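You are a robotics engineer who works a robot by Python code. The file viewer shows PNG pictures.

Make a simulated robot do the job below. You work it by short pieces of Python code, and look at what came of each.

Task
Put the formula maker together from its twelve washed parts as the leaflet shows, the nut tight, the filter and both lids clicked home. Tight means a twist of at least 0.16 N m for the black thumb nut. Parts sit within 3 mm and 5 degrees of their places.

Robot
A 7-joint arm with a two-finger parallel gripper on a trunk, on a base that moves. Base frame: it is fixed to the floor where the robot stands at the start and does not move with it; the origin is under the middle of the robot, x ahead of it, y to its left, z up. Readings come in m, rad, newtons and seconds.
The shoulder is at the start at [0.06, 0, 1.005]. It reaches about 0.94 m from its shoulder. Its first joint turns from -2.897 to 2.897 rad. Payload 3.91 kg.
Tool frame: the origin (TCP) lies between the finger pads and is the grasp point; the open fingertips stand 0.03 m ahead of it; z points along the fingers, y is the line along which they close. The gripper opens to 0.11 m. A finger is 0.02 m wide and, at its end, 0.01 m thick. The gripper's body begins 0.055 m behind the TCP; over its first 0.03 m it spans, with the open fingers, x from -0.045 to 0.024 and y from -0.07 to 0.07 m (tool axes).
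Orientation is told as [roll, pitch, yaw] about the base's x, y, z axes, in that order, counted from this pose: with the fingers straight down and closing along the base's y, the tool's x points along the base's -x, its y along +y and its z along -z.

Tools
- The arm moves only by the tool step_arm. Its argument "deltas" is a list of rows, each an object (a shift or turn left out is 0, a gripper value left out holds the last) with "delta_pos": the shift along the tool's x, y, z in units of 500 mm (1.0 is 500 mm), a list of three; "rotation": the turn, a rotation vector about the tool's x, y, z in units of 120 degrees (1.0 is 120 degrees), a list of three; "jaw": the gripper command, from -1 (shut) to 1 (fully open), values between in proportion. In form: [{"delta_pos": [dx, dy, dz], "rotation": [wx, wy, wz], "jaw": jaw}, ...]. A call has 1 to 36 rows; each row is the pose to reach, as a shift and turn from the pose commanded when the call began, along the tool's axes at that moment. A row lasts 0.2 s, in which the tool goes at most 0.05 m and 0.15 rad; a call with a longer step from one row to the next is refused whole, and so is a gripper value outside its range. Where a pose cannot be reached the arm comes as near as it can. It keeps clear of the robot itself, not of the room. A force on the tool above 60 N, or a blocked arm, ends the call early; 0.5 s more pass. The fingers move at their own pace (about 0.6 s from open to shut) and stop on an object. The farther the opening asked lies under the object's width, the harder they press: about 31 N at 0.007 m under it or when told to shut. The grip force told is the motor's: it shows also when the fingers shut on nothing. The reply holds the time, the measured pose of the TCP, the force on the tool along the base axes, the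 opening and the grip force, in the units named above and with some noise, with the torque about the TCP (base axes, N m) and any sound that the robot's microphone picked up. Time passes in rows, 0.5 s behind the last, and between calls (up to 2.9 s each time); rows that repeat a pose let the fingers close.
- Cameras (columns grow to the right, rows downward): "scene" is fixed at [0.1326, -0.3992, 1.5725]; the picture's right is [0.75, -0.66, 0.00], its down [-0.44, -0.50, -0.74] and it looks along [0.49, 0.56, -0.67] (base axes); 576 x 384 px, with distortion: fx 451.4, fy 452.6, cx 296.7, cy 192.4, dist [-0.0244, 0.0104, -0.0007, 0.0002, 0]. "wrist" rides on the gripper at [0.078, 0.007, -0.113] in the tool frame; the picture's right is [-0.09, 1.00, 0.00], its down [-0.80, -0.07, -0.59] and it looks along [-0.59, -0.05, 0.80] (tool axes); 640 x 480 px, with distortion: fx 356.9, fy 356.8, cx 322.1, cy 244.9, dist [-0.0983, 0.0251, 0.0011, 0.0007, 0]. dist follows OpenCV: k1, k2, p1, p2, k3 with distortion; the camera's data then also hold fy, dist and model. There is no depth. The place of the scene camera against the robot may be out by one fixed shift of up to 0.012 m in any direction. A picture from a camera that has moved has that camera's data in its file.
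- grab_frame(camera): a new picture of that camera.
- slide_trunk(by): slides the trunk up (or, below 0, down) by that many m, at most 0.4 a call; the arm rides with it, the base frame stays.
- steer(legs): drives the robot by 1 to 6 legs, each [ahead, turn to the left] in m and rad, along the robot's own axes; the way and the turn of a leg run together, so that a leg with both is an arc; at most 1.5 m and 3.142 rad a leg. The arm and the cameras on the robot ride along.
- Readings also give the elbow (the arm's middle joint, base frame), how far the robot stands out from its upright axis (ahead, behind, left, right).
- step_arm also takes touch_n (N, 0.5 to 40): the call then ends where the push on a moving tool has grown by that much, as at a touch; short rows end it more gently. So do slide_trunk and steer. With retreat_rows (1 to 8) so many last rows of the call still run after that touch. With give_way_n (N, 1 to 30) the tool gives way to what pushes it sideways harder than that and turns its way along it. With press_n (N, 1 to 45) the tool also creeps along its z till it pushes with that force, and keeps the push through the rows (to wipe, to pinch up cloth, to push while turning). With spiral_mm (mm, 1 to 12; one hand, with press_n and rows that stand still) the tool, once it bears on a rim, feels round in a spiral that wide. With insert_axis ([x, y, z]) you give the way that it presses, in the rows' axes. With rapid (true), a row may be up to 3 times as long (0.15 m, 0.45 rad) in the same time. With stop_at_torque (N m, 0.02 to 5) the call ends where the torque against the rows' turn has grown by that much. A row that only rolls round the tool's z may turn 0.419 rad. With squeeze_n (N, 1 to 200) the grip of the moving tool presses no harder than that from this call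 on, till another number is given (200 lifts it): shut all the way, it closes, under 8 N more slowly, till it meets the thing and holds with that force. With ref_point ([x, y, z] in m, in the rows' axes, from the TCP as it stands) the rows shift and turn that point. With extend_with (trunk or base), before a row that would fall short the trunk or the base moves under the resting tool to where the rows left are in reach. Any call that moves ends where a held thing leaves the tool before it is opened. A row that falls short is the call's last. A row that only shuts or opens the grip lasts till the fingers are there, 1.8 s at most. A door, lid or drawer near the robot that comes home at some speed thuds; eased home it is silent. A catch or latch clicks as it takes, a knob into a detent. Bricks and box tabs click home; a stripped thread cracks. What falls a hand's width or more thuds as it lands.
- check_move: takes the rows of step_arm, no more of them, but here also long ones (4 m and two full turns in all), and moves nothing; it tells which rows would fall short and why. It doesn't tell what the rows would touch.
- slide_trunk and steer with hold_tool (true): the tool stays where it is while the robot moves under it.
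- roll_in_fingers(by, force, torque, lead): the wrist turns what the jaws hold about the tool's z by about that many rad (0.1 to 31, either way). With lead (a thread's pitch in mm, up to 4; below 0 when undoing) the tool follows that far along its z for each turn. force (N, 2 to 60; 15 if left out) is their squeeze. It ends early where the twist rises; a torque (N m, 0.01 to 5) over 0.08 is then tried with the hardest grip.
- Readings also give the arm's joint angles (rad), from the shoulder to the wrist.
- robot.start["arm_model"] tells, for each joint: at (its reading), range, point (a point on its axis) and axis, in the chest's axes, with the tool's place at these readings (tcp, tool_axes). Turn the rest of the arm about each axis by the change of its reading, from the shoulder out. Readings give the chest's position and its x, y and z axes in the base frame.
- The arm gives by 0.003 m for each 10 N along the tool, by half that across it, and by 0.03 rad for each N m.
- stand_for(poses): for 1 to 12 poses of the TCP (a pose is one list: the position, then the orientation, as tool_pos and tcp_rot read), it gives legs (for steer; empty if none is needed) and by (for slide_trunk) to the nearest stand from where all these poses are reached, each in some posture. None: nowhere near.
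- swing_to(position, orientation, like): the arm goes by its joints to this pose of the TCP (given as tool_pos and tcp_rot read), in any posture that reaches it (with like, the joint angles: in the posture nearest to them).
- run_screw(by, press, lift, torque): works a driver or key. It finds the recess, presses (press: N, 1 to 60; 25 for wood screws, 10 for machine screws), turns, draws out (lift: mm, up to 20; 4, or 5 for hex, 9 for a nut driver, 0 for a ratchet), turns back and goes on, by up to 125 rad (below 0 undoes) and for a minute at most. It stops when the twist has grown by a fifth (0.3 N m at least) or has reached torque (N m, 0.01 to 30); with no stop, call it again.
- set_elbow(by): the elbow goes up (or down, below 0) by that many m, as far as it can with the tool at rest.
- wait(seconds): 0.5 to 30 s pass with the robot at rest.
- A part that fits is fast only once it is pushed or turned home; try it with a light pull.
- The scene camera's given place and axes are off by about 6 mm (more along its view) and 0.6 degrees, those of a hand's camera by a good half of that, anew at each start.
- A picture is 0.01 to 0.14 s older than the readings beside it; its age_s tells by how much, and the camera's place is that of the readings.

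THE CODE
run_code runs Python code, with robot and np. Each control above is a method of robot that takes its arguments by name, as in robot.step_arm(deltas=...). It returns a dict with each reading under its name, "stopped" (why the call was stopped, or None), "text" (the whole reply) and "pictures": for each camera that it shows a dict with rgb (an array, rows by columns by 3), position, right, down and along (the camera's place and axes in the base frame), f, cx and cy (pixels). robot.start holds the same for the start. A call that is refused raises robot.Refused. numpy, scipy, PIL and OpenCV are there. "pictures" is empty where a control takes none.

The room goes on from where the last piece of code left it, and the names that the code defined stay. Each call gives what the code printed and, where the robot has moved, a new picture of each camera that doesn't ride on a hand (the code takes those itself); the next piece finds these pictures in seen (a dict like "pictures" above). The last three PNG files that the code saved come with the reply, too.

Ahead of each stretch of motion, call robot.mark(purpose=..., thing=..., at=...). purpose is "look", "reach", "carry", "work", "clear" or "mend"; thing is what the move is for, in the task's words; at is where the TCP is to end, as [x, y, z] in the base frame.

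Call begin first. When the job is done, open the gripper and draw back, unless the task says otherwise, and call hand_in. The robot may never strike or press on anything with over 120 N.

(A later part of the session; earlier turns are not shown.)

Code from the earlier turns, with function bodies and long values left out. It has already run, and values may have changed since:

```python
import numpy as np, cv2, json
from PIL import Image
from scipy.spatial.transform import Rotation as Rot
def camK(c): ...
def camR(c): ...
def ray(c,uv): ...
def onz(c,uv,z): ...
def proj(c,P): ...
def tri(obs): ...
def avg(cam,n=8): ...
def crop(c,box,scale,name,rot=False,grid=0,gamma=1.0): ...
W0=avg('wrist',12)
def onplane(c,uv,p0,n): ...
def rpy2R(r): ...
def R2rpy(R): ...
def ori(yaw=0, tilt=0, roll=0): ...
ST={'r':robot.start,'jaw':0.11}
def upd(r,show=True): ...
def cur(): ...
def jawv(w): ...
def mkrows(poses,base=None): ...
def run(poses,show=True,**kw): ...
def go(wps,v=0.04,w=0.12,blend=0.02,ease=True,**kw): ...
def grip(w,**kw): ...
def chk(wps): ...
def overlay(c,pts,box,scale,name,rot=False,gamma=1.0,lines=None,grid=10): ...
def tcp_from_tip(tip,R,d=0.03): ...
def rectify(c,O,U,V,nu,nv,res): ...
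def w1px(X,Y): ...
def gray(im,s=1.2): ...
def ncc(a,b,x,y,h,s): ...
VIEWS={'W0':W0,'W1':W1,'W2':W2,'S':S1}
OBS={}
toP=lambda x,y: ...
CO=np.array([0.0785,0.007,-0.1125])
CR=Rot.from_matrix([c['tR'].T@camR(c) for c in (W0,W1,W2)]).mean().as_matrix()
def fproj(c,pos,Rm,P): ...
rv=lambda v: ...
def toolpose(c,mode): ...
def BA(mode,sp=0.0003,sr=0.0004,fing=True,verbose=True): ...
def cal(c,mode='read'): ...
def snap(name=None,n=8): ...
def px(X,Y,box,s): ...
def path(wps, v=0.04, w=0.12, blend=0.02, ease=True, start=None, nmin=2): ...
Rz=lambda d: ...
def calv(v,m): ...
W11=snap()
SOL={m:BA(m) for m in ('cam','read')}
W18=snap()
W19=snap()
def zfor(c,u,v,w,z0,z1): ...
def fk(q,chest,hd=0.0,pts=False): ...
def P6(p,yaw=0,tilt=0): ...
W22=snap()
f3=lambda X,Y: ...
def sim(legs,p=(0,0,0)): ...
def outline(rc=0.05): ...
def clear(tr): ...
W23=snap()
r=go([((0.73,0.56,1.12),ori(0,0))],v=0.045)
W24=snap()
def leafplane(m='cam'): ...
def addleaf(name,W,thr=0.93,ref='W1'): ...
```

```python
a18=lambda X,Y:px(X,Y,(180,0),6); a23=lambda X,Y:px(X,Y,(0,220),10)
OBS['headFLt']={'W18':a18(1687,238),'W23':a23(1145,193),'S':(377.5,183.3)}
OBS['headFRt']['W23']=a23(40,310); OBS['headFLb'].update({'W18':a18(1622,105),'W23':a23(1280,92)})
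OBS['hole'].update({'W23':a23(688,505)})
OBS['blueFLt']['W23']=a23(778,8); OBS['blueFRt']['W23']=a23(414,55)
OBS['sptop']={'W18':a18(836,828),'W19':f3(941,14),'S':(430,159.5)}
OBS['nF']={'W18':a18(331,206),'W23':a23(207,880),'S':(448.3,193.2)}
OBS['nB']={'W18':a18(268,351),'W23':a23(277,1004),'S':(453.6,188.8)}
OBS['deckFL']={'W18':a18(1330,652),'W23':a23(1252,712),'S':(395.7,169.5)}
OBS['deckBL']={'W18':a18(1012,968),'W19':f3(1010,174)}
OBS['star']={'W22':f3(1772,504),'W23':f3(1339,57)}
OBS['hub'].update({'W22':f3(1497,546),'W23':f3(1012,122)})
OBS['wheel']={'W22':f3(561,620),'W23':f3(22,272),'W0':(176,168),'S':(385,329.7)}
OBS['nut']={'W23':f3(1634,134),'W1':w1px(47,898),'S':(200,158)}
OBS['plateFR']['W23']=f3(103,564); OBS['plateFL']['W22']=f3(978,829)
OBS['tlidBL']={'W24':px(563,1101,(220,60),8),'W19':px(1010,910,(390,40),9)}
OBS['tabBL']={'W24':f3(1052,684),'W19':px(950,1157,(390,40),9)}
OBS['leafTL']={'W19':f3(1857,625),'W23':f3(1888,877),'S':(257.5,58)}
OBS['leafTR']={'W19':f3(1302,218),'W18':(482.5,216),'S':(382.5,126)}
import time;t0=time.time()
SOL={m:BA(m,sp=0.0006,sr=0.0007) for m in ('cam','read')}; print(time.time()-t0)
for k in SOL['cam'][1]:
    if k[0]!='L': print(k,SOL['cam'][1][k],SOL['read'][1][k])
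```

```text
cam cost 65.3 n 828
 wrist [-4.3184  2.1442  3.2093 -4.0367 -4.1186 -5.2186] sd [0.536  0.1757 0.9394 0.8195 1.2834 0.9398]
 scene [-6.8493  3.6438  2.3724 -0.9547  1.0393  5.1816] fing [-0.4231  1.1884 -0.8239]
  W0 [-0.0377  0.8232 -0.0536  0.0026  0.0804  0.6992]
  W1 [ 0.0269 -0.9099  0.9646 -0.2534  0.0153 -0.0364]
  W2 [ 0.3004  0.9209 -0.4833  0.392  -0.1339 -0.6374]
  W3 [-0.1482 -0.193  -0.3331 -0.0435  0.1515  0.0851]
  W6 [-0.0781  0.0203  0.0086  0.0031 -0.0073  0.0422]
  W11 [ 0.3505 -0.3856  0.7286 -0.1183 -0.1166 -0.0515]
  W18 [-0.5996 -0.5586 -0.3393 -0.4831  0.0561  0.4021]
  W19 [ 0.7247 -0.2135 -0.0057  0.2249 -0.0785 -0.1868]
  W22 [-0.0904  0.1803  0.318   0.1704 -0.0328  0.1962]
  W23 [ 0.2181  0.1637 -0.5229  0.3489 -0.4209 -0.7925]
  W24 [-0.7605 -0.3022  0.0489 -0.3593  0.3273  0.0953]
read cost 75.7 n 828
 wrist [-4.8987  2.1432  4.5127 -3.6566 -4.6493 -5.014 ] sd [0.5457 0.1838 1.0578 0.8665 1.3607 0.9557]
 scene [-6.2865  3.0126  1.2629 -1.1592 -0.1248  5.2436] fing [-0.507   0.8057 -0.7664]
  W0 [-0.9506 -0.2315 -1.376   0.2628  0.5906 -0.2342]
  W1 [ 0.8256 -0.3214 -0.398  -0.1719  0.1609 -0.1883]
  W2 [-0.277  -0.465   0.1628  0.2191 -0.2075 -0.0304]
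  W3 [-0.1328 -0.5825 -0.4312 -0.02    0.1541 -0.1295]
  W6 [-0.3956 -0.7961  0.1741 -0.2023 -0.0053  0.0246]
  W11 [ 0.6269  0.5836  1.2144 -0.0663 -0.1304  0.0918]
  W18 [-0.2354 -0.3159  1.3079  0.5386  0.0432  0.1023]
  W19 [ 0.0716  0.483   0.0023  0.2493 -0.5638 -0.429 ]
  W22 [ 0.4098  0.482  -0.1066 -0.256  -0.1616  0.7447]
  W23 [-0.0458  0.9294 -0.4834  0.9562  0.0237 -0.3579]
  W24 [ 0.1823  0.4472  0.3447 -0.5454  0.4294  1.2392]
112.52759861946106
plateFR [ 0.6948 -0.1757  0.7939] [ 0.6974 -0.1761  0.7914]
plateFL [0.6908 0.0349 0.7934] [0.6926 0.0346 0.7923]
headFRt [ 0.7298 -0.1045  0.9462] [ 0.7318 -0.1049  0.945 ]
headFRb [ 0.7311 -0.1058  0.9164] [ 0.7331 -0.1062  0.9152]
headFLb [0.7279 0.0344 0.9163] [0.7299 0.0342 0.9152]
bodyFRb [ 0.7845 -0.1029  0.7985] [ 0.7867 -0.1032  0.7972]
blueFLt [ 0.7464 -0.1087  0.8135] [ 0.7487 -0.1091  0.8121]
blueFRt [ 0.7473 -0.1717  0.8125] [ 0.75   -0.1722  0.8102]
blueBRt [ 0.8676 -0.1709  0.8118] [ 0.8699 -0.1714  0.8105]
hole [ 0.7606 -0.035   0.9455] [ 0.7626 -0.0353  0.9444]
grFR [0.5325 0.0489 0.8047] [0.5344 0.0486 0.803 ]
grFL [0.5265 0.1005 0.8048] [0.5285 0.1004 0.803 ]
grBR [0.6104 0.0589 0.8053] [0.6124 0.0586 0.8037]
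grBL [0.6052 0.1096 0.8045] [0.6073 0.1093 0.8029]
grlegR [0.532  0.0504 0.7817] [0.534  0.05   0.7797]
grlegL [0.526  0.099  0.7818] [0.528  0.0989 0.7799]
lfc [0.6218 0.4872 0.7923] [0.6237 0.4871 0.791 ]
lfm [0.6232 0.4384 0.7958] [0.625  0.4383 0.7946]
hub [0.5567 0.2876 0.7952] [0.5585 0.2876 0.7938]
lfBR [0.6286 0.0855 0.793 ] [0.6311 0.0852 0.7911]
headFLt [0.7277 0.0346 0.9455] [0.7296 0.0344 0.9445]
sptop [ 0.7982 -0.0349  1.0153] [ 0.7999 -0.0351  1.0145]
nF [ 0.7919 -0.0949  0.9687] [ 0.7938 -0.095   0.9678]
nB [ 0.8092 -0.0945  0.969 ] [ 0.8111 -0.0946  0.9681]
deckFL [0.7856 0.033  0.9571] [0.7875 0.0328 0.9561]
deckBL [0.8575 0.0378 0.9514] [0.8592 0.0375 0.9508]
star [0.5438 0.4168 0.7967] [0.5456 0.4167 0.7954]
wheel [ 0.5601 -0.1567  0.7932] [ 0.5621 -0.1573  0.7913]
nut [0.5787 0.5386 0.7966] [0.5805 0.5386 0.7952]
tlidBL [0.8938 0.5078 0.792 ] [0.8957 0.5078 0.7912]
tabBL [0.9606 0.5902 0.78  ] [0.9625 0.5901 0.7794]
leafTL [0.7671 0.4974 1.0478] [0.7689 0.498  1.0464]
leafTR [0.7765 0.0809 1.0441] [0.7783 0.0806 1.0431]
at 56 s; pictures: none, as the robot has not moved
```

```python
_cal=cal
XM=(SOL['cam'][0][:15]+SOL['read'][0][:15])/2
PM={k:(SOL['cam'][1][k]+SOL['read'][1][k])/2 for k in SOL['cam'][1]}
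def tpose(c):
    p1,R1=toolpose(c,'cam'); p2,R2=toolpose(c,'read')
    return (p1+p2)/2, Rot.from_matrix([R1,R2]).mean().as_matrix()
CAMO=CO+XM[:3]; CAMR=rv(XM[3:6])@CR
def cal(c,mode=None):
    if mode: return _cal(c,mode)
    d=dict(c)
    if 'tp' in c: tp,tR=tpose(c); pos=tp+tR@CAMO; Rm=tR@CAMR
    else: pos=np.array(c['position'])+XM[6:9]; Rm=rv(XM[9:12])@camR(c)
    d['position']=pos; d['right'],d['down'],d['along']=Rm.T; return d
def toolcam(c):
    d=dict(c); d['position']=CAMO; d['right'],d['down'],d['along']=CAMR.T; return d
def fitcirc(c,uvs,z):
    Q=np.array([onz(c,u,z)[:2] for u in uvs]); A=np.c_[2*Q,np.ones(len(Q))]; s=np.linalg.lstsq(A,(Q**2).sum(1),rcond=None)[0]
    r=np.sqrt(s[2]+s[:2]@s[:2]); return np.r_[s[:2],z],r,np.std(np.linalg.norm(Q-s[:2],axis=1))
ZT=0.7808
c=cal(W24); bx=(220,60)
b=onz(c,px(675,230,bx,8),ZT); print('bottom',b)
for h in (.03,.035,.04,.045,.05): print(h,fitcirc(c,[px(*u,bx,8) for u in [(502,283),(832,285),(665,106),(668,460)]],ZT+h),fitcirc(c,[px(*u,bx,8) for u in [(560,287),(773,287),(665,179),(668,397)]],ZT+h)[1])
c=cal(W18); print('hole',fitcirc(c,[a18(*u) for u in [(833,140),(1188,115),(995,304),(900,280),(1110,272),(875,5),(1152,8)]],0.945))
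c=cal(W23); print('hole',fitcirc(c,[a23(*u) for u in [(528,465),(635,362),(845,545),(745,648),(600,592),(790,432)]],0.945))
c=cal(W18); print('spindle base',[onz(c,a18(*u),.956) for u in [(808,440),(872,480),(775,485)]],'deck',[onz(c,a18(*u),.956) for u in [(300,85),(1330,652),(1012,968),(85,578)]])
p0=onz(c,a18(808,440),.956); print('sq top',onplane(c,a18(822,705),p0,[1,0,0]),onplane(c,a18(889,733),p0,[1,0,0]))
print('notch',[onz(c,a18(*u),.9684) for u in [(285,155),(402,208),(382,260),(262,198),(222,303),(337,357),(317,401),(201,346)]])
```

```text
bottom [0.7545 0.543  0.7808]
0.03 (array([0.7557, 0.5429, 0.8108]), np.float64(0.02391470224868903), np.float64(0.000609060548883004)) 0.015078352131100278
0.035 (array([0.7545, 0.5432, 0.8158]), np.float64(0.023628730982591738), np.float64(0.0006017774217721924)) 0.014898045665027356
0.04 (array([0.7533, 0.5435, 0.8208]), np.float64(0.02334275971648388), np.float64(0.0005944942946613873)) 0.014717739198964415
0.045 (array([0.7521, 0.5438, 0.8258]), np.float64(0.02305678845038192), np.float64(0.0005872111675505515)) 0.014537432732911826
0.05 (array([0.7509, 0.5442, 0.8308]), np.float64(0.022770817184290956), np.float64(0.0005799280404397476)) 0.01435712626681198
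hole (array([ 0.7621, -0.0348,  0.945 ]), np.float64(0.01901209854755279), np.float64(0.000407452683097125))
hole (array([ 0.7622, -0.0364,  0.945 ]), np.float64(0.01872384483409381), np.float64(0.00010341248116428142))
spindle base [array([ 0.7975, -0.0373,  0.956 ]), array([ 0.7979, -0.0283,  0.956 ]), array([ 0.8044, -0.0373,  0.956 ])] deck [array([ 0.7902, -0.1004,  0.956 ]), array([0.7873, 0.0336, 0.956 ]), array([0.8541, 0.0346, 0.956 ]), array([ 0.8569, -0.1003,  0.956 ])]
sq top [ 0.7975 -0.0371  1.0001] [ 0.7975 -0.0289  0.9993]
notch [array([ 0.7906, -0.1003,  0.9684]), array([ 0.7897, -0.0888,  0.9684]), array([ 0.7955, -0.0883,  0.9684]), array([ 0.7956, -0.1006,  0.9684]), array([ 0.8078, -0.1   ,  0.9684]), array([ 0.8075, -0.0879,  0.9684]), array([ 0.8131, -0.0878,  0.9684]), array([ 0.8133, -0.1002,  0.9684])]
at 56 s; pictures: none, as the robot has not moved
```

```python
TIP=0.029
Rg=ori(-90,15); fun=np.array([0.7535,0.5435,0.821])
pg=tcp_from_tip(fun+[0,0,-0.006],Rg,TIP)
robot.mark(purpose='reach',thing='funnel',at=list(pg))
wp=[((0.745,0.61,1.06),ori(-65,10)),((0.752,0.595,0.97),Rg),(pg-Rg[:,2]*0.055,Rg,None,0.02)]
chk(wp+[(pg,Rg)])
r=go(wp,v=0.035,w=0.13,blend=0.02)
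W25=snap()
crop(W25,(160,20,480,300),5,'a.png',gamma=.7,grid=10)
```

```text
every row is in reach
t 60.0 pos [0.7542, 0.5643, 0.895] rpy [  0.  -15.1 -90.1] F [0.6, -0.1, 0.9] T [0.0, -0.01, 0.01] open 0.0656 grip 0.0 stop: None
    joint angles: [-0.709, 1.121, -0.044, 1.182, -0.195, 1.018, 2.363]
    joints allow a turn about the tool's z of: [1.222, -5.76]
cam-read offset mm [-0.0644  2.0796  0.0872]
at 60 s; pictures: scene, a.png
```

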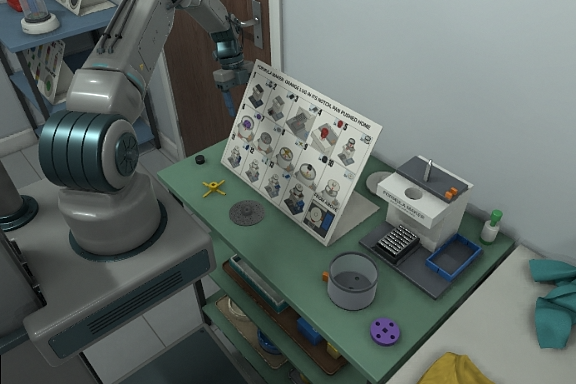

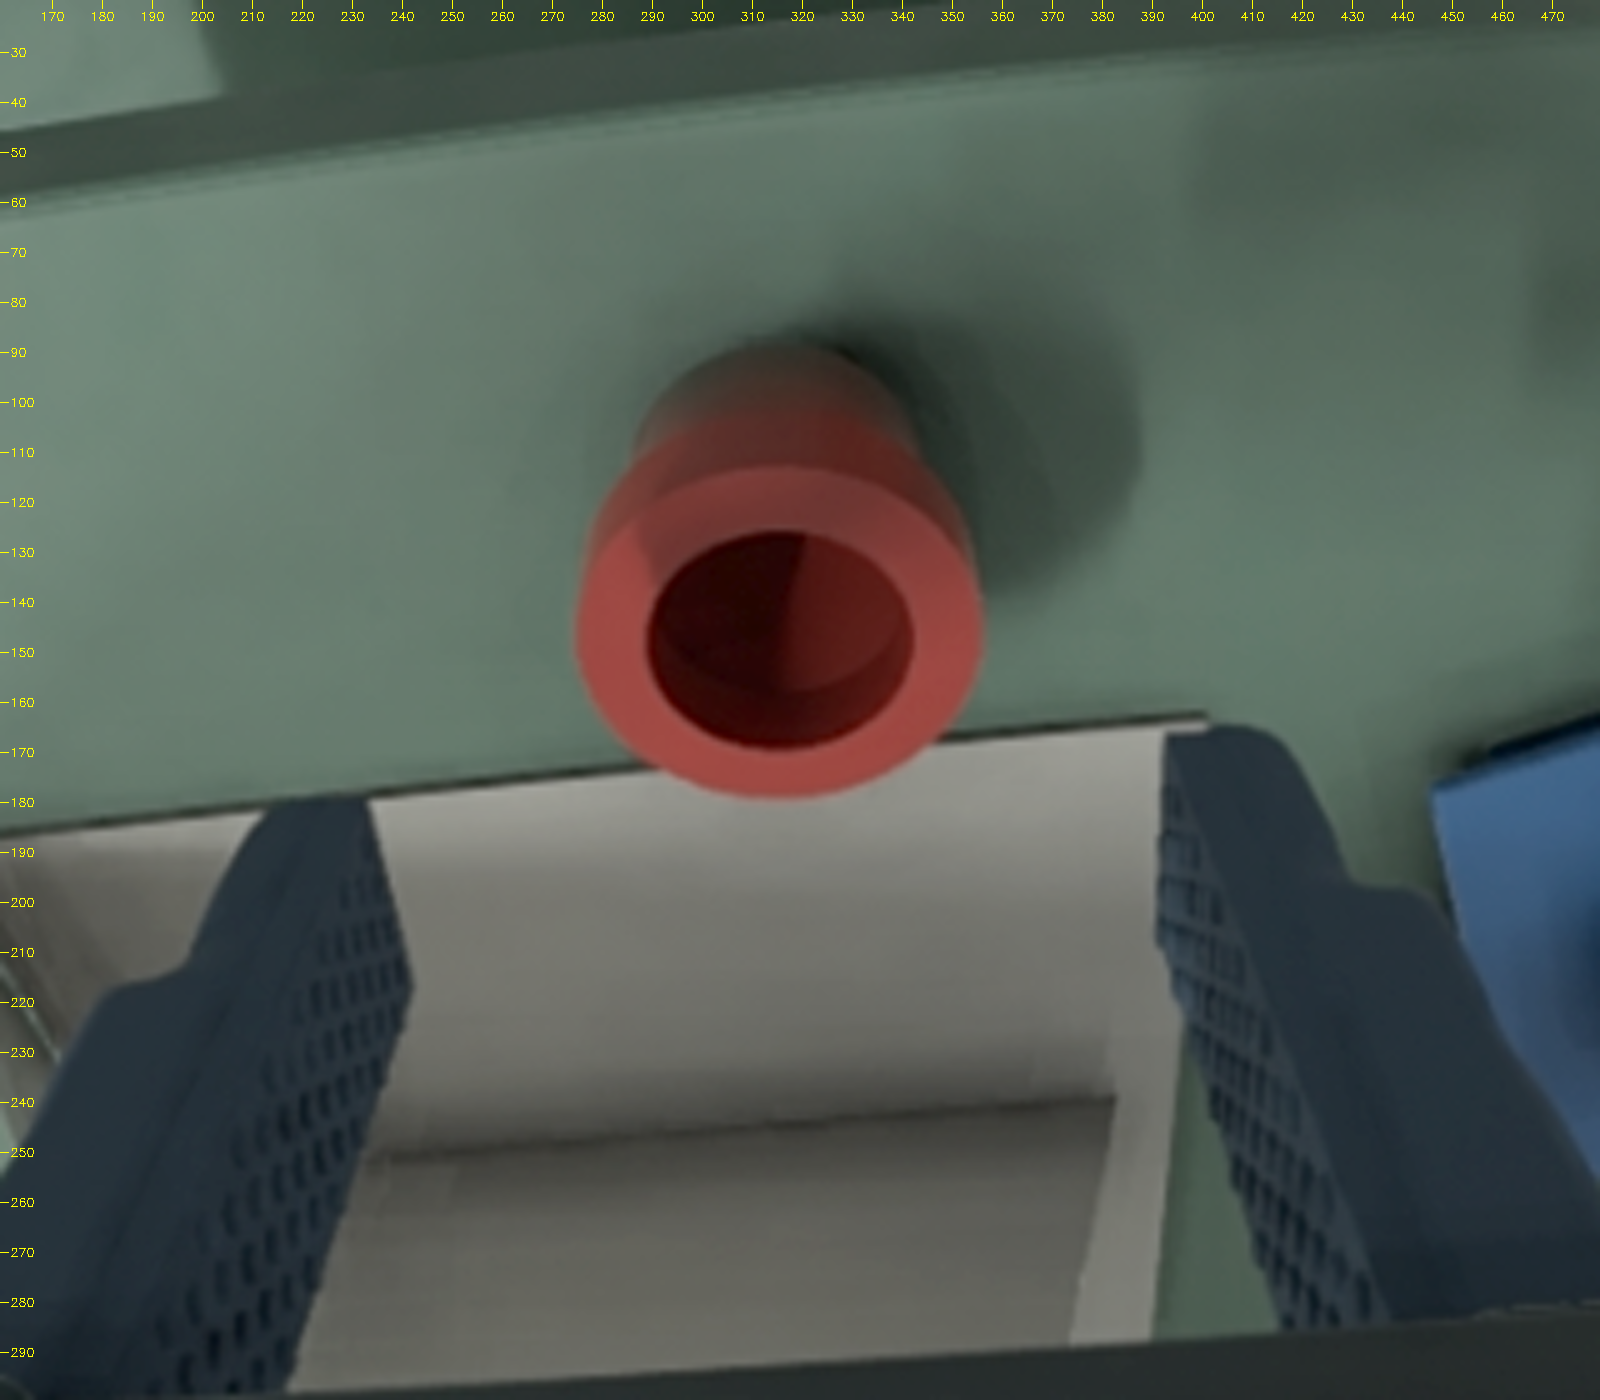

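```python
from scipy.ndimage import map_coordinates
def circpts(cen,r,a0=0,a1=360,n=72):
    a=np.radians(np.linspace(a0,a1,n)); return np.c_[cen[0]+r*np.cos(a),cen[1]+r*np.sin(a),np.full(n,cen[2])]
def edges(c,P,srch=3,minr=3):
    im=cv2.GaussianBlur(c['rgb'].astype(np.float32),(0,0),0.6); uv=proj(c,P); t=np.gradient(uv,axis=0); n=np.c_[t[:,1],-t[:,0]]; n/=np.linalg.norm(n,axis=1)[:,None]
    s=np.arange(-srch-1,srch+1.01,.25); out=[]
    for p_,nn in zip(uv,n):
        q=p_+s[:,None]*nn
        if q.min()<0 or q[:,0].max()>im.shape[1]-1 or q[:,1].max()>im.shape[0]-1: continue
        v=np.stack([map_coordinates(im[...,k],[q[:,1],q[:,0]],order=3) for k in range(3)],1) if 0 else cv2.remap(im,q[None,:,0].astype(np.float32),q[None,:,1].astype(np.float32),cv2.INTER_CUBIC)[0]
        g=np.linalg.norm(v[4:]-v[:-4],axis=1); i=g.argmax()
        if 0<i<len(g)-1 and g[i]>minr:
            dd=.5*(g[i-1]-g[i+1])/(g[i-1]-2*g[i]+g[i+1]); out.append(p_+(s[i+2]+dd*.25)*nn)
    return np.array(out)
def autocirc(c,cen,r,arcs=((0,360),),srch=3,it=2):
    for k in range(it):
        E=np.vstack([edges(c,circpts(cen,r,a0,a1,max(6,int(abs(a1-a0)/4))),srch if k==0 else 2).reshape(-1,2) for a0,a1 in arcs])
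        for j in range(3):
            cen,r,sd=fitcirc(c,E,cen[2]); e=np.abs(np.array([np.linalg.norm(onz(c,u,cen[2])[:2]-cen[:2]) for u in E])-r); E=E[e<=max(2*sd,1e-4)]
    return cen,r,sd,E
bx=(160,20); c25=cal(W25); c24=cal(W24)
cen,r0,_=fitcirc(c25,[px(*u,bx,5) for u in [(647,645),(914,635),(780,530),(780,748)]],.821)
E25=autocirc(c25,cen,r0)[3]; E24=autocirc(c24,np.array([0.7533,0.5435,0.8208]),.0147)[3]
for z in (.815,.818,.821,.824): print(z,fitcirc(c25,E25,z),fitcirc(c24,E24,z))
cen=fitcirc(c25,E25,.821)[0]; o=autocirc(c25,cen,.023,arcs=((160,380),)); print('outer',o[:3])
for nm,u,r_ in (('flange low',(780,410),o[1]),):
    print(nm,onplane(c25,px(*u,bx,5),cen+[0,r_,0],[0,1,0]))
print('base',fitcirc(c25,[px(*u,bx,5) for u in [(637,440),(680,377),(775,340),(870,368),(918,430)]],ZT))
print(tpose(W25)[0])
Image.fromarray(W25['rgb']).resize((1280,960)).save('a.png')
```

```text
0.815 (array([0.7542, 0.5421, 0.815 ]), np.float64(0.015083276172531164), np.float64(6.341638949646974e-05)) (array([0.755 , 0.5429, 0.815 ]), np.float64(0.014847999058147241), np.float64(8.83170401603323e-05))
0.818 (array([0.7543, 0.5443, 0.818 ]), np.float64(0.014810007008351292), np.float64(6.226745185481717e-05)) (array([0.7542, 0.5431, 0.818 ]), np.float64(0.0147403869810426), np.float64(8.767695525081865e-05))
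0.821 (array([0.7545, 0.5465, 0.821 ]), np.float64(0.014536737844128416), np.float64(6.111851421317072e-05)) (array([0.7535, 0.5433, 0.821 ]), np.float64(0.014632774903970552), np.float64(8.703687034130441e-05))
0.824 (array([0.7547, 0.5487, 0.824 ]), np.float64(0.014263468679976816), np.float64(5.996957657152817e-05)) (array([0.7528, 0.5435, 0.824 ]), np.float64(0.014525162826893605), np.float64(8.639678543179272e-05))
outer (array([0.7545, 0.5468, 0.821 ]), np.float64(0.02207351724552469), np.float64(0.00010019055448147406))
flange low [0.7567 0.5686 0.8105]
base (array([0.7546, 0.5426, 0.7808]), np.float64(0.018199158882080443), np.float64(7.791821711764048e-05))
[0.7542 0.5653 0.895 ]
at 60 s; pictures: a.png
```

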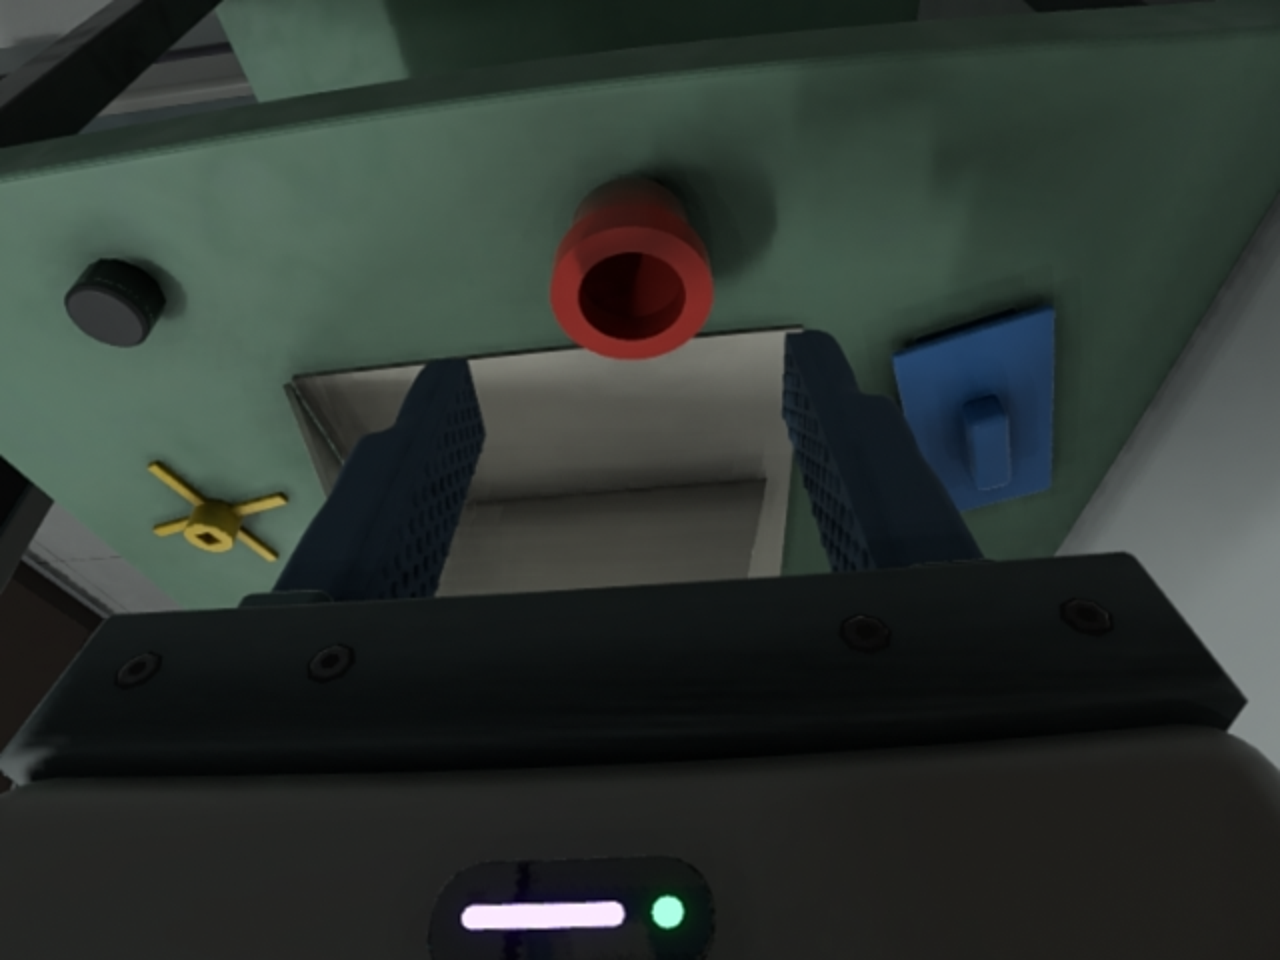

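```python
_snap=snap
def snap(n=8):
    c=_snap(n=n); ST['mix']=(ST['r']['t'],)+tpose(c); return c
def cur():
    if 'mix' in ST and ST['mix'][0]==ST['r']['t']: return ST['mix'][1].copy(),ST['mix'][2].copy()
    return np.array(ST['r']['tool_pos'],float), rpy2R(ST['r']['tcp_rot'])
ST['mix']=(ST['r']['t'],)+tpose(W25)
fun=np.array([0.7544,0.5430,0.8165]); pg=tcp_from_tip(fun+[0,-0.0005,-0.0065],Rg,TIP)
r=go([(pg,Rg)],v=0.015)
W26=snap(); c=cal(W26); o=autocirc(c,fun,.0149,srch=8); print(o[:3],'tip',cur()[0]+cur()[1][:,2]*TIP)
overlay(c,None,(200,100,440,290),5,'a.png',gamma=.7,lines=[circpts(o[0],o[1])])
```

```text
t 61.5 pos [0.752, 0.5489, 0.8378] rpy [  0.  -15.1 -90.1] F [-0.2, 0.6, 0.1] T [0.02, 0.03, 0.0] open 0.0656 grip 0.1 stop: None
    joint angles: [-0.698, 1.206, -0.058, 1.19, -0.194, 0.92, 2.363]
    joints allow a turn about the tool's z of: [1.222, -5.76]
cam-read offset mm [ 1.1509 -0.9483  1.5998]
(array([0.7535, 0.5415, 0.8165]), np.float64(0.01505541601921109), np.float64(4.386430312173759e-05)) tip [0.7526 0.5409 0.8106]
at 62 s; pictures: scene, a.png
```

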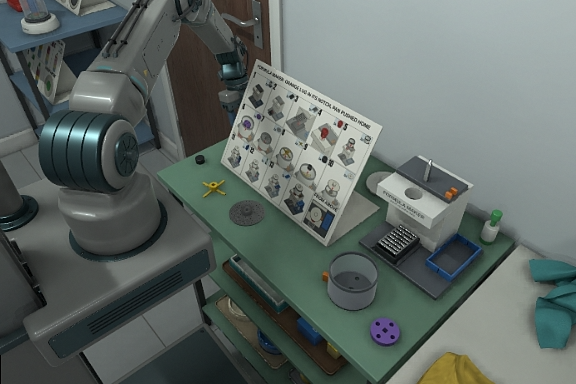

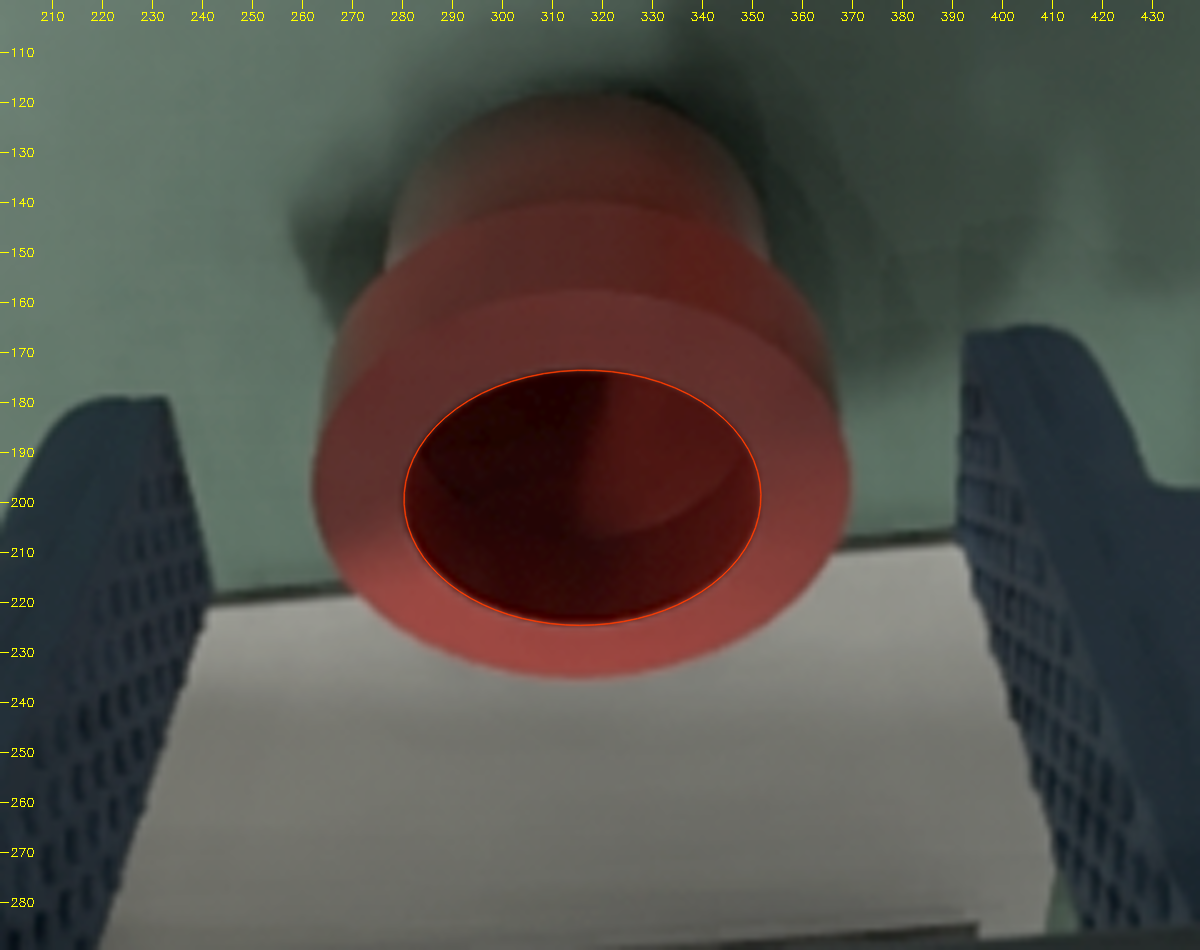

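```python
r=grip(0.0,squeeze_n=20)
W27=snap(); c=cal(W27); o=autocirc(c,o[0],.015,srch=5); p,R=cur(); FUN_T=R.T@(o[0]-p); print(o[:3],FUN_T)
if 0.041<r['opening']<0.047:
    Rp=Rz(90)@R; hole=np.array([0.762,-0.0355,0.945]); pp=hole+[0,0,0.036+0.012]-Rp@FUN_T
    robot.mark(purpose='carry',thing='funnel',at=list(pp-[0,0,0.038]))
    r=go([(p+[0,0.008,0.04],R,None,0.025),((0.75,0.595,0.97),R),((0.72,0.60,1.08),Rz(20)@R),((0.69,0.48,1.16),Rz(45)@R),((0.70,0.10,1.16),Rp),(pp+[-0.005,0,0.06],Rp),(pp,Rp,None,0.02)],v=0.045,w=0.13,blend=0.025)
    W28=snap()
    crop(W28,(140,40,500,310),5,'a.png',gamma=.8,grid=10)
```

```text
t 62.7 pos [0.752, 0.5487, 0.8374] rpy [  0.  -15.1 -90.1] F [0.2, -0.1, -0.2] T [-0.02, 0.01, 0.0] open 0.0441 grip 17.7 stop: None
    mean force: [-0.15, -0.08, 0.02]
    joint angles: [-0.698, 1.206, -0.058, 1.19, -0.194, 0.92, 2.363]
    joints allow a turn about the tool's z of: [1.222, -5.76]
cam-read offset mm [ 0.998  -1.0234  1.5857]
(array([0.7524, 0.5408, 0.8165]), np.float64(0.01502743573719018), np.float64(5.9126795108314105e-05)) [-0.0015 -0.0001  0.0229]
t 68.7 pos [0.7581, -0.035, 1.0114] rpy [ -0.1 -15.1   0. ] F [0.3, 0.3, 0.0] T [-0.01, 0.03, 0.01] open 0.0441 grip 17.2 stop: None
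    joint angles: [0.506, 0.644, 0.014, 1.77, 0.243, 0.508, -0.705]
    joints allow a turn about the tool's z of: [4.363, -3.316]
cam-read offset mm [-1.2289 -0.4506  0.7159]
at 69 s; pictures: scene, a.png
```

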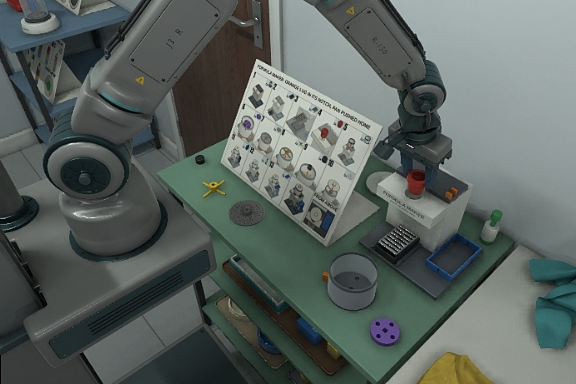

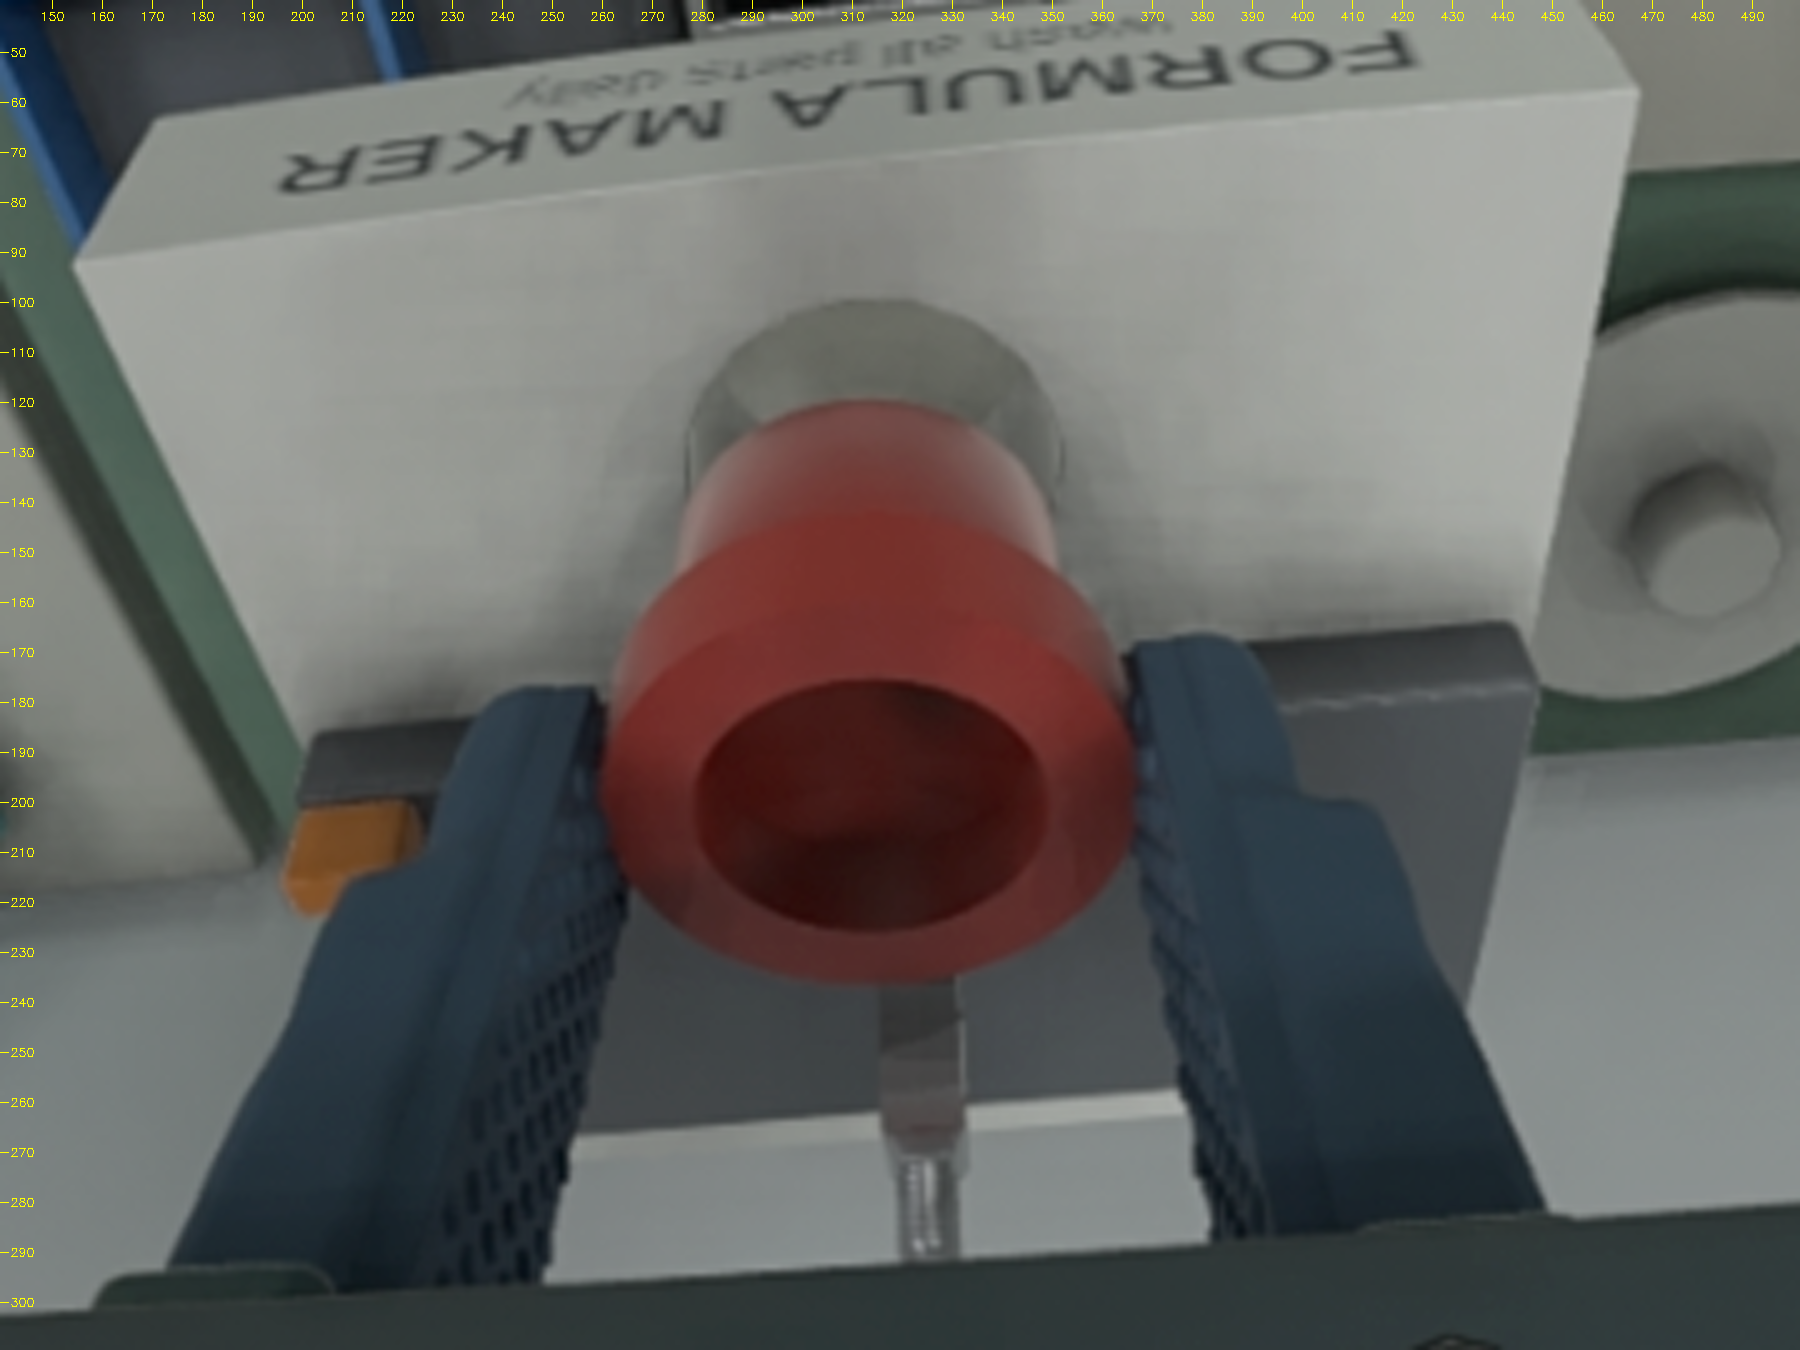

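```python
c=cal(W28); bx=(140,40); p,R=cur()
print('head w',np.linalg.norm(PM['headFLt']-PM['headFRt']))
zh=zfor(c,px(73,263,bx,5),px(1640,91,bx,5),0.140,.935,.955); print(zh)
for z in (0.945,zh):
    a,b=onz(c,px(73,263,bx,5),z),onz(c,px(1640,91,bx,5),z); print(a,b,np.degrees(np.arctan2(a[0]-b[0],b[1]-a[1])))
    h=autocirc(c,np.array([0.762,-0.0355,z]),0.019,arcs=((95,265),),srch=4); print('hole',h[:3])
fc=p+R@FUN_T; o=autocirc(c,fc,.015); print('funnel top',fc,o[:3])
b=autocirc(c,fc-[0,0,.0357],.018,arcs=((110,250),)); print('funnel bottom',b[:3])
overlay(c,None,(240,80,400,250),7,'a.png',gamma=.8,lines=[circpts(o[0],o[1]),circpts(h[0],h[1]),circpts(b[0],b[1])])
```

```text
head w 0.1391822019829154
0.9442462311557789
[ 0.731  -0.1044  0.945 ] [0.7285 0.0349 0.945 ] 1.0339072296862768
hole (array([ 0.7617, -0.0343,  0.945 ]), np.float64(0.018871967250810154), np.float64(8.993454818740237e-05))
[ 0.7314 -0.1048  0.9442] [0.7289 0.0352 0.9442] 1.0339072296862477
hole (array([ 0.7622, -0.0343,  0.9442]), np.float64(0.01899001830856676), np.float64(8.857139560510173e-05))
funnel top [ 0.7649 -0.0353  0.9901] (array([ 0.7648, -0.0353,  0.9901]), np.float64(0.015036458829501565), np.float64(6.490951774118417e-05))
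funnel bottom (array([ 0.7656, -0.0354,  0.9544]), np.float64(0.018249290731236482), np.float64(6.333469031682665e-05))
at 69 s; pictures: a.png
```

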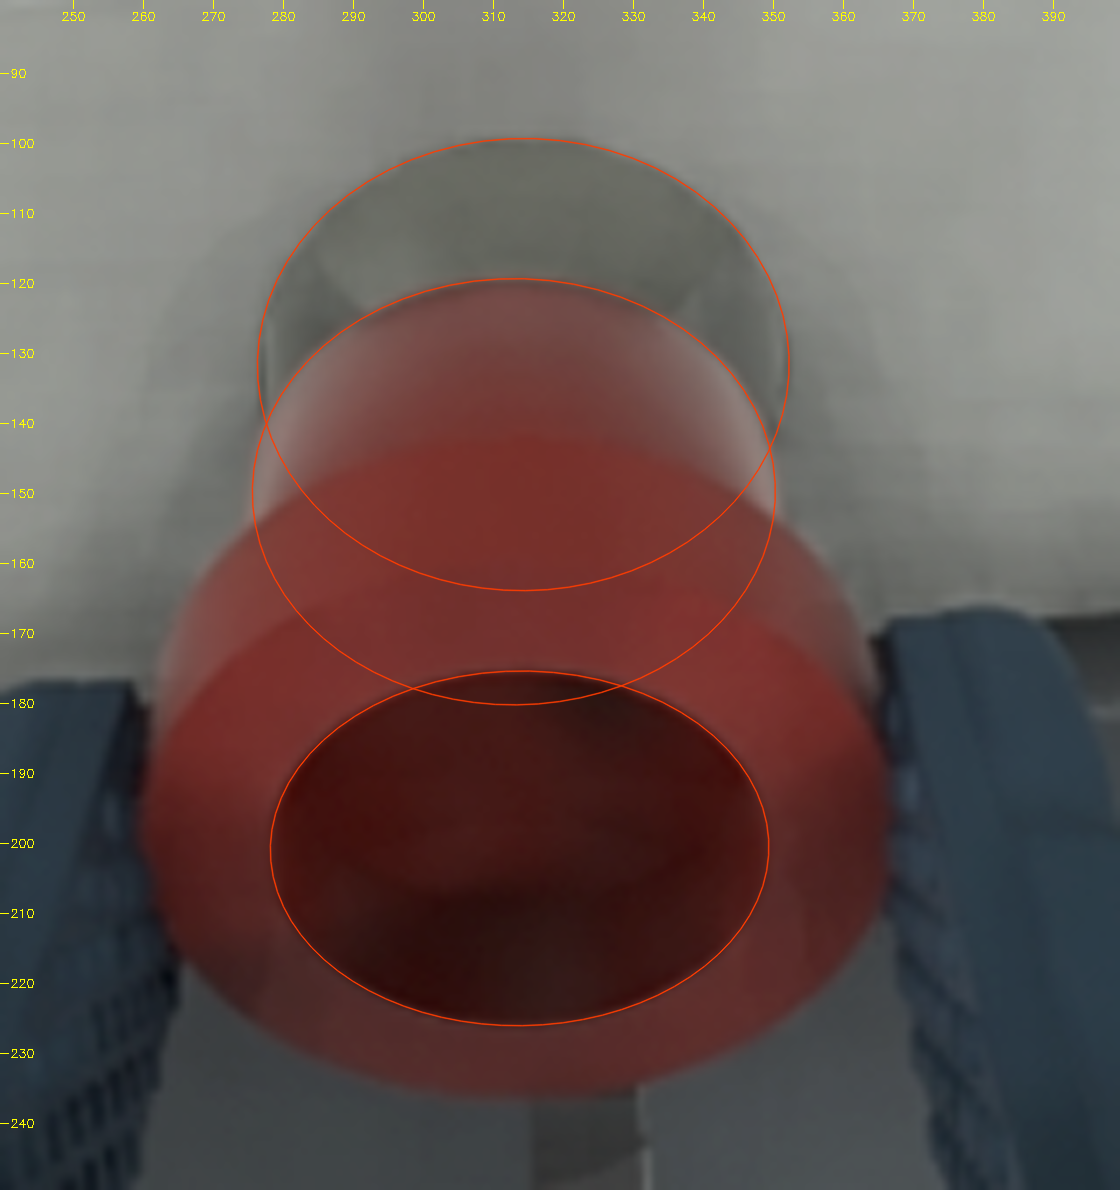

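```python
q=p+[-0.003,0.001,0]
r=go([(q+[0,0,-0.004],R,None,0.003),(q+[0,0,-0.014],R,None,0.003),(q+[0,0,-0.030],R,None,0.005),(q+[0,0,-0.040],R,None,0.003)],v=0.004,blend=0.001,ease=False,touch_n=3.5)
W29=snap(); print(cur()[0]-p)
crop(W29,(140,80,500,310),4,'a.png',gamma=.8,grid=10)
```

```text
t 71.7 pos [0.7556, -0.0347, 0.9755] rpy [ -0.1 -15.1   0. ] F [0.9, -1.0, 0.4] T [-0.02, -0.07, -0.01] open 0.0441 grip 17.4 stop: stopped in row 12: the force on the tool changed by as much as was asked; the commanded pose now lies on the row's line, as far along as the tool got
    joint angles: [0.522, 0.705, 0.035, 1.789, 0.251, 0.429, -0.726]
    joints allow a turn about the tool's z of: [4.363, -3.316]
    stopped in row 12: the force on the tool changed by as much as was asked; the commanded pose now lies on the row's line, as far along as the tool got
cam-read offset mm [-1.2254 -0.0338  0.1188]
[-0.0025  0.0005 -0.0362]
at 72 s; pictures: scene, a.png
```

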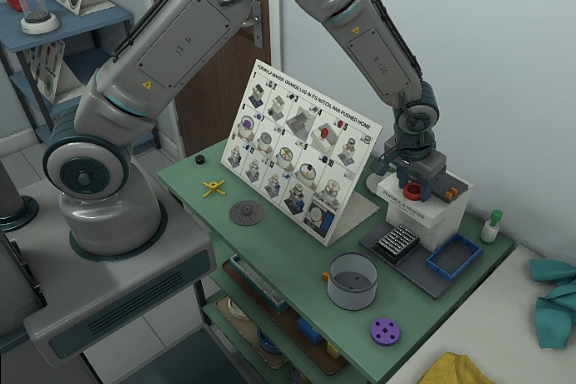

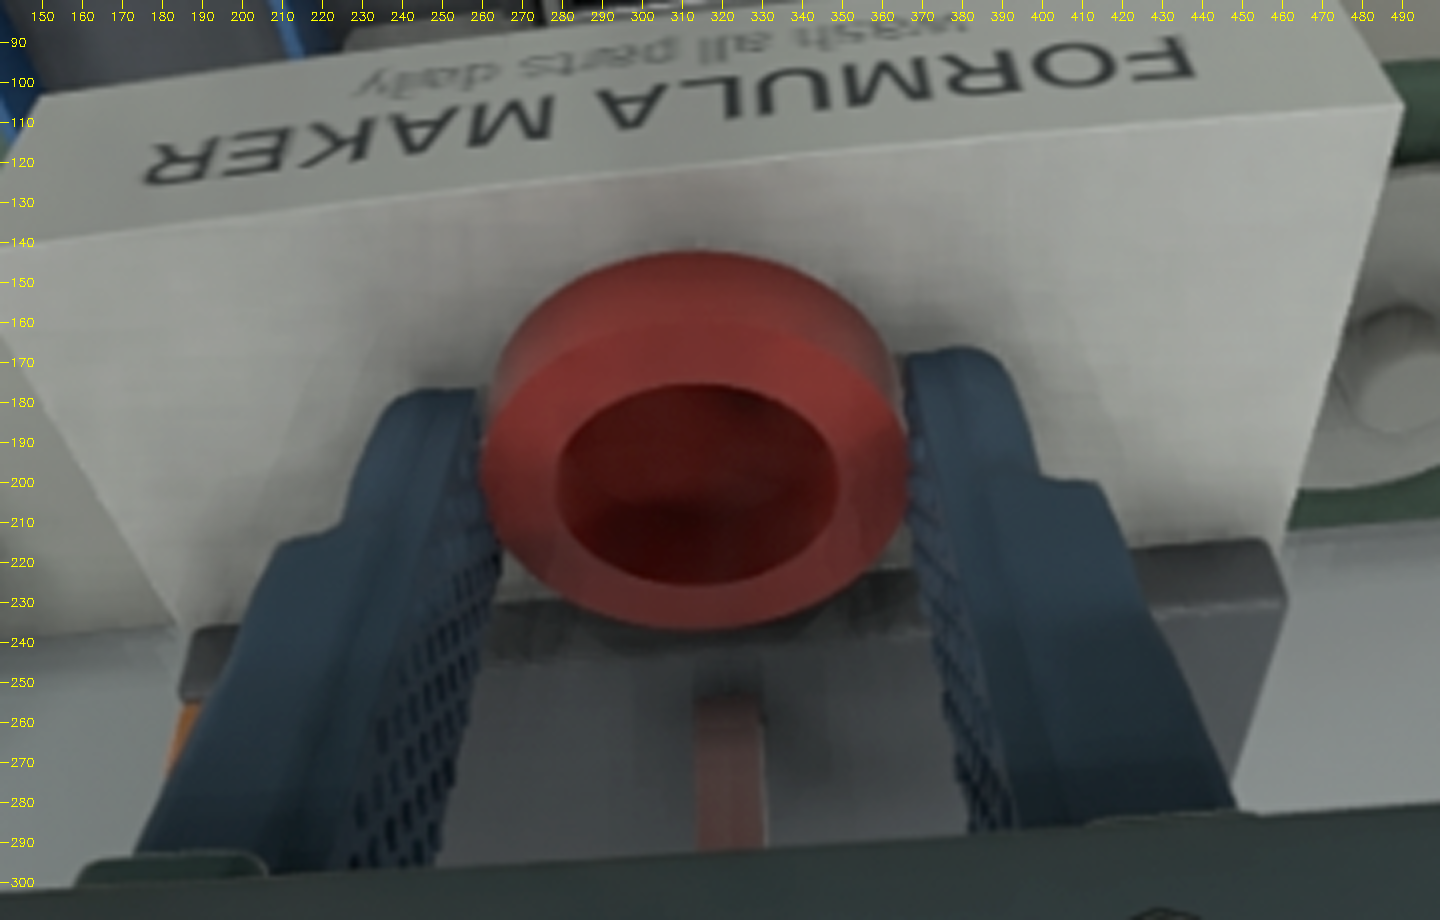

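```python
c0,c22,c23,c11=cal(W0),cal(W22),cal(W23),cal(W11)
cen=np.array([0.585,-0.0445,0.843])
E=[]
for c,arcs in ((c0,((-75,75),)),(c22,((-20,75),)),(c23,((200,340),))):
    o=autocirc(c,cen,0.050,arcs=arcs,srch=4); print(o[:3]); 
a=overlay(c0,None,(195,130,315,240),7,'a.png',gamma=.7,lines=[circpts(cen,.05),circpts(cen*[1,1,0]+[0,0,ZT],.048)])
overlay(c23,None,(10,45,140,150),8,'b.png',gamma=.7,lines=[circpts(cen,.05),circpts(cen*[1,1,0]+[0,0,ZT],.048)])
bx=(100,20)
print('lug',[onz(c11,px(*u,bx,4),ZT) for u in [(372,374),(411,415)]])
p0=onz(c11,px(372,374,bx,4),ZT); 
for h in (.018,.02,.022,.024): print(h,[onz(c11,px(*u,bx,4),ZT+h) for u in [(352,490),(395,538),(302,565),(257,524)]])
```

```text
(array([ 0.586 , -0.0445,  0.843 ]), np.float64(0.04686183314904909), np.float64(0.00011981199961219564))
(array([ 0.5844, -0.0441,  0.843 ]), np.float64(0.04681527304295816), np.float64(6.756158114486334e-05))
(array([ 0.5825, -0.0541,  0.843 ]), np.float64(0.04342020290848724), np.float64(0.0012956445503095643))
lug [array([0.5568, 0.0153, 0.7808]), array([0.5648, 0.0185, 0.7808])]
0.018 [array([0.5586, 0.0144, 0.7988]), array([0.5687, 0.0173, 0.7988]), array([0.5741, 0.0028, 0.7988]), array([ 0.5649, -0.0002,  0.7988])]
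0.02 [array([0.5562, 0.0153, 0.8008]), array([0.5661, 0.0182, 0.8008]), array([0.5714, 0.004 , 0.8008]), array([0.5624, 0.001 , 0.8008])]
0.022 [array([0.5538, 0.0163, 0.8028]), array([0.5636, 0.0191, 0.8028]), array([0.5688, 0.0051, 0.8028]), array([0.5599, 0.0022, 0.8028])]
0.024 [array([0.5514, 0.0173, 0.8048]), array([0.561 , 0.02  , 0.8048]), array([0.5661, 0.0063, 0.8048]), array([0.5574, 0.0034, 0.8048])]
at 72 s; pictures: a.png, b.png
```

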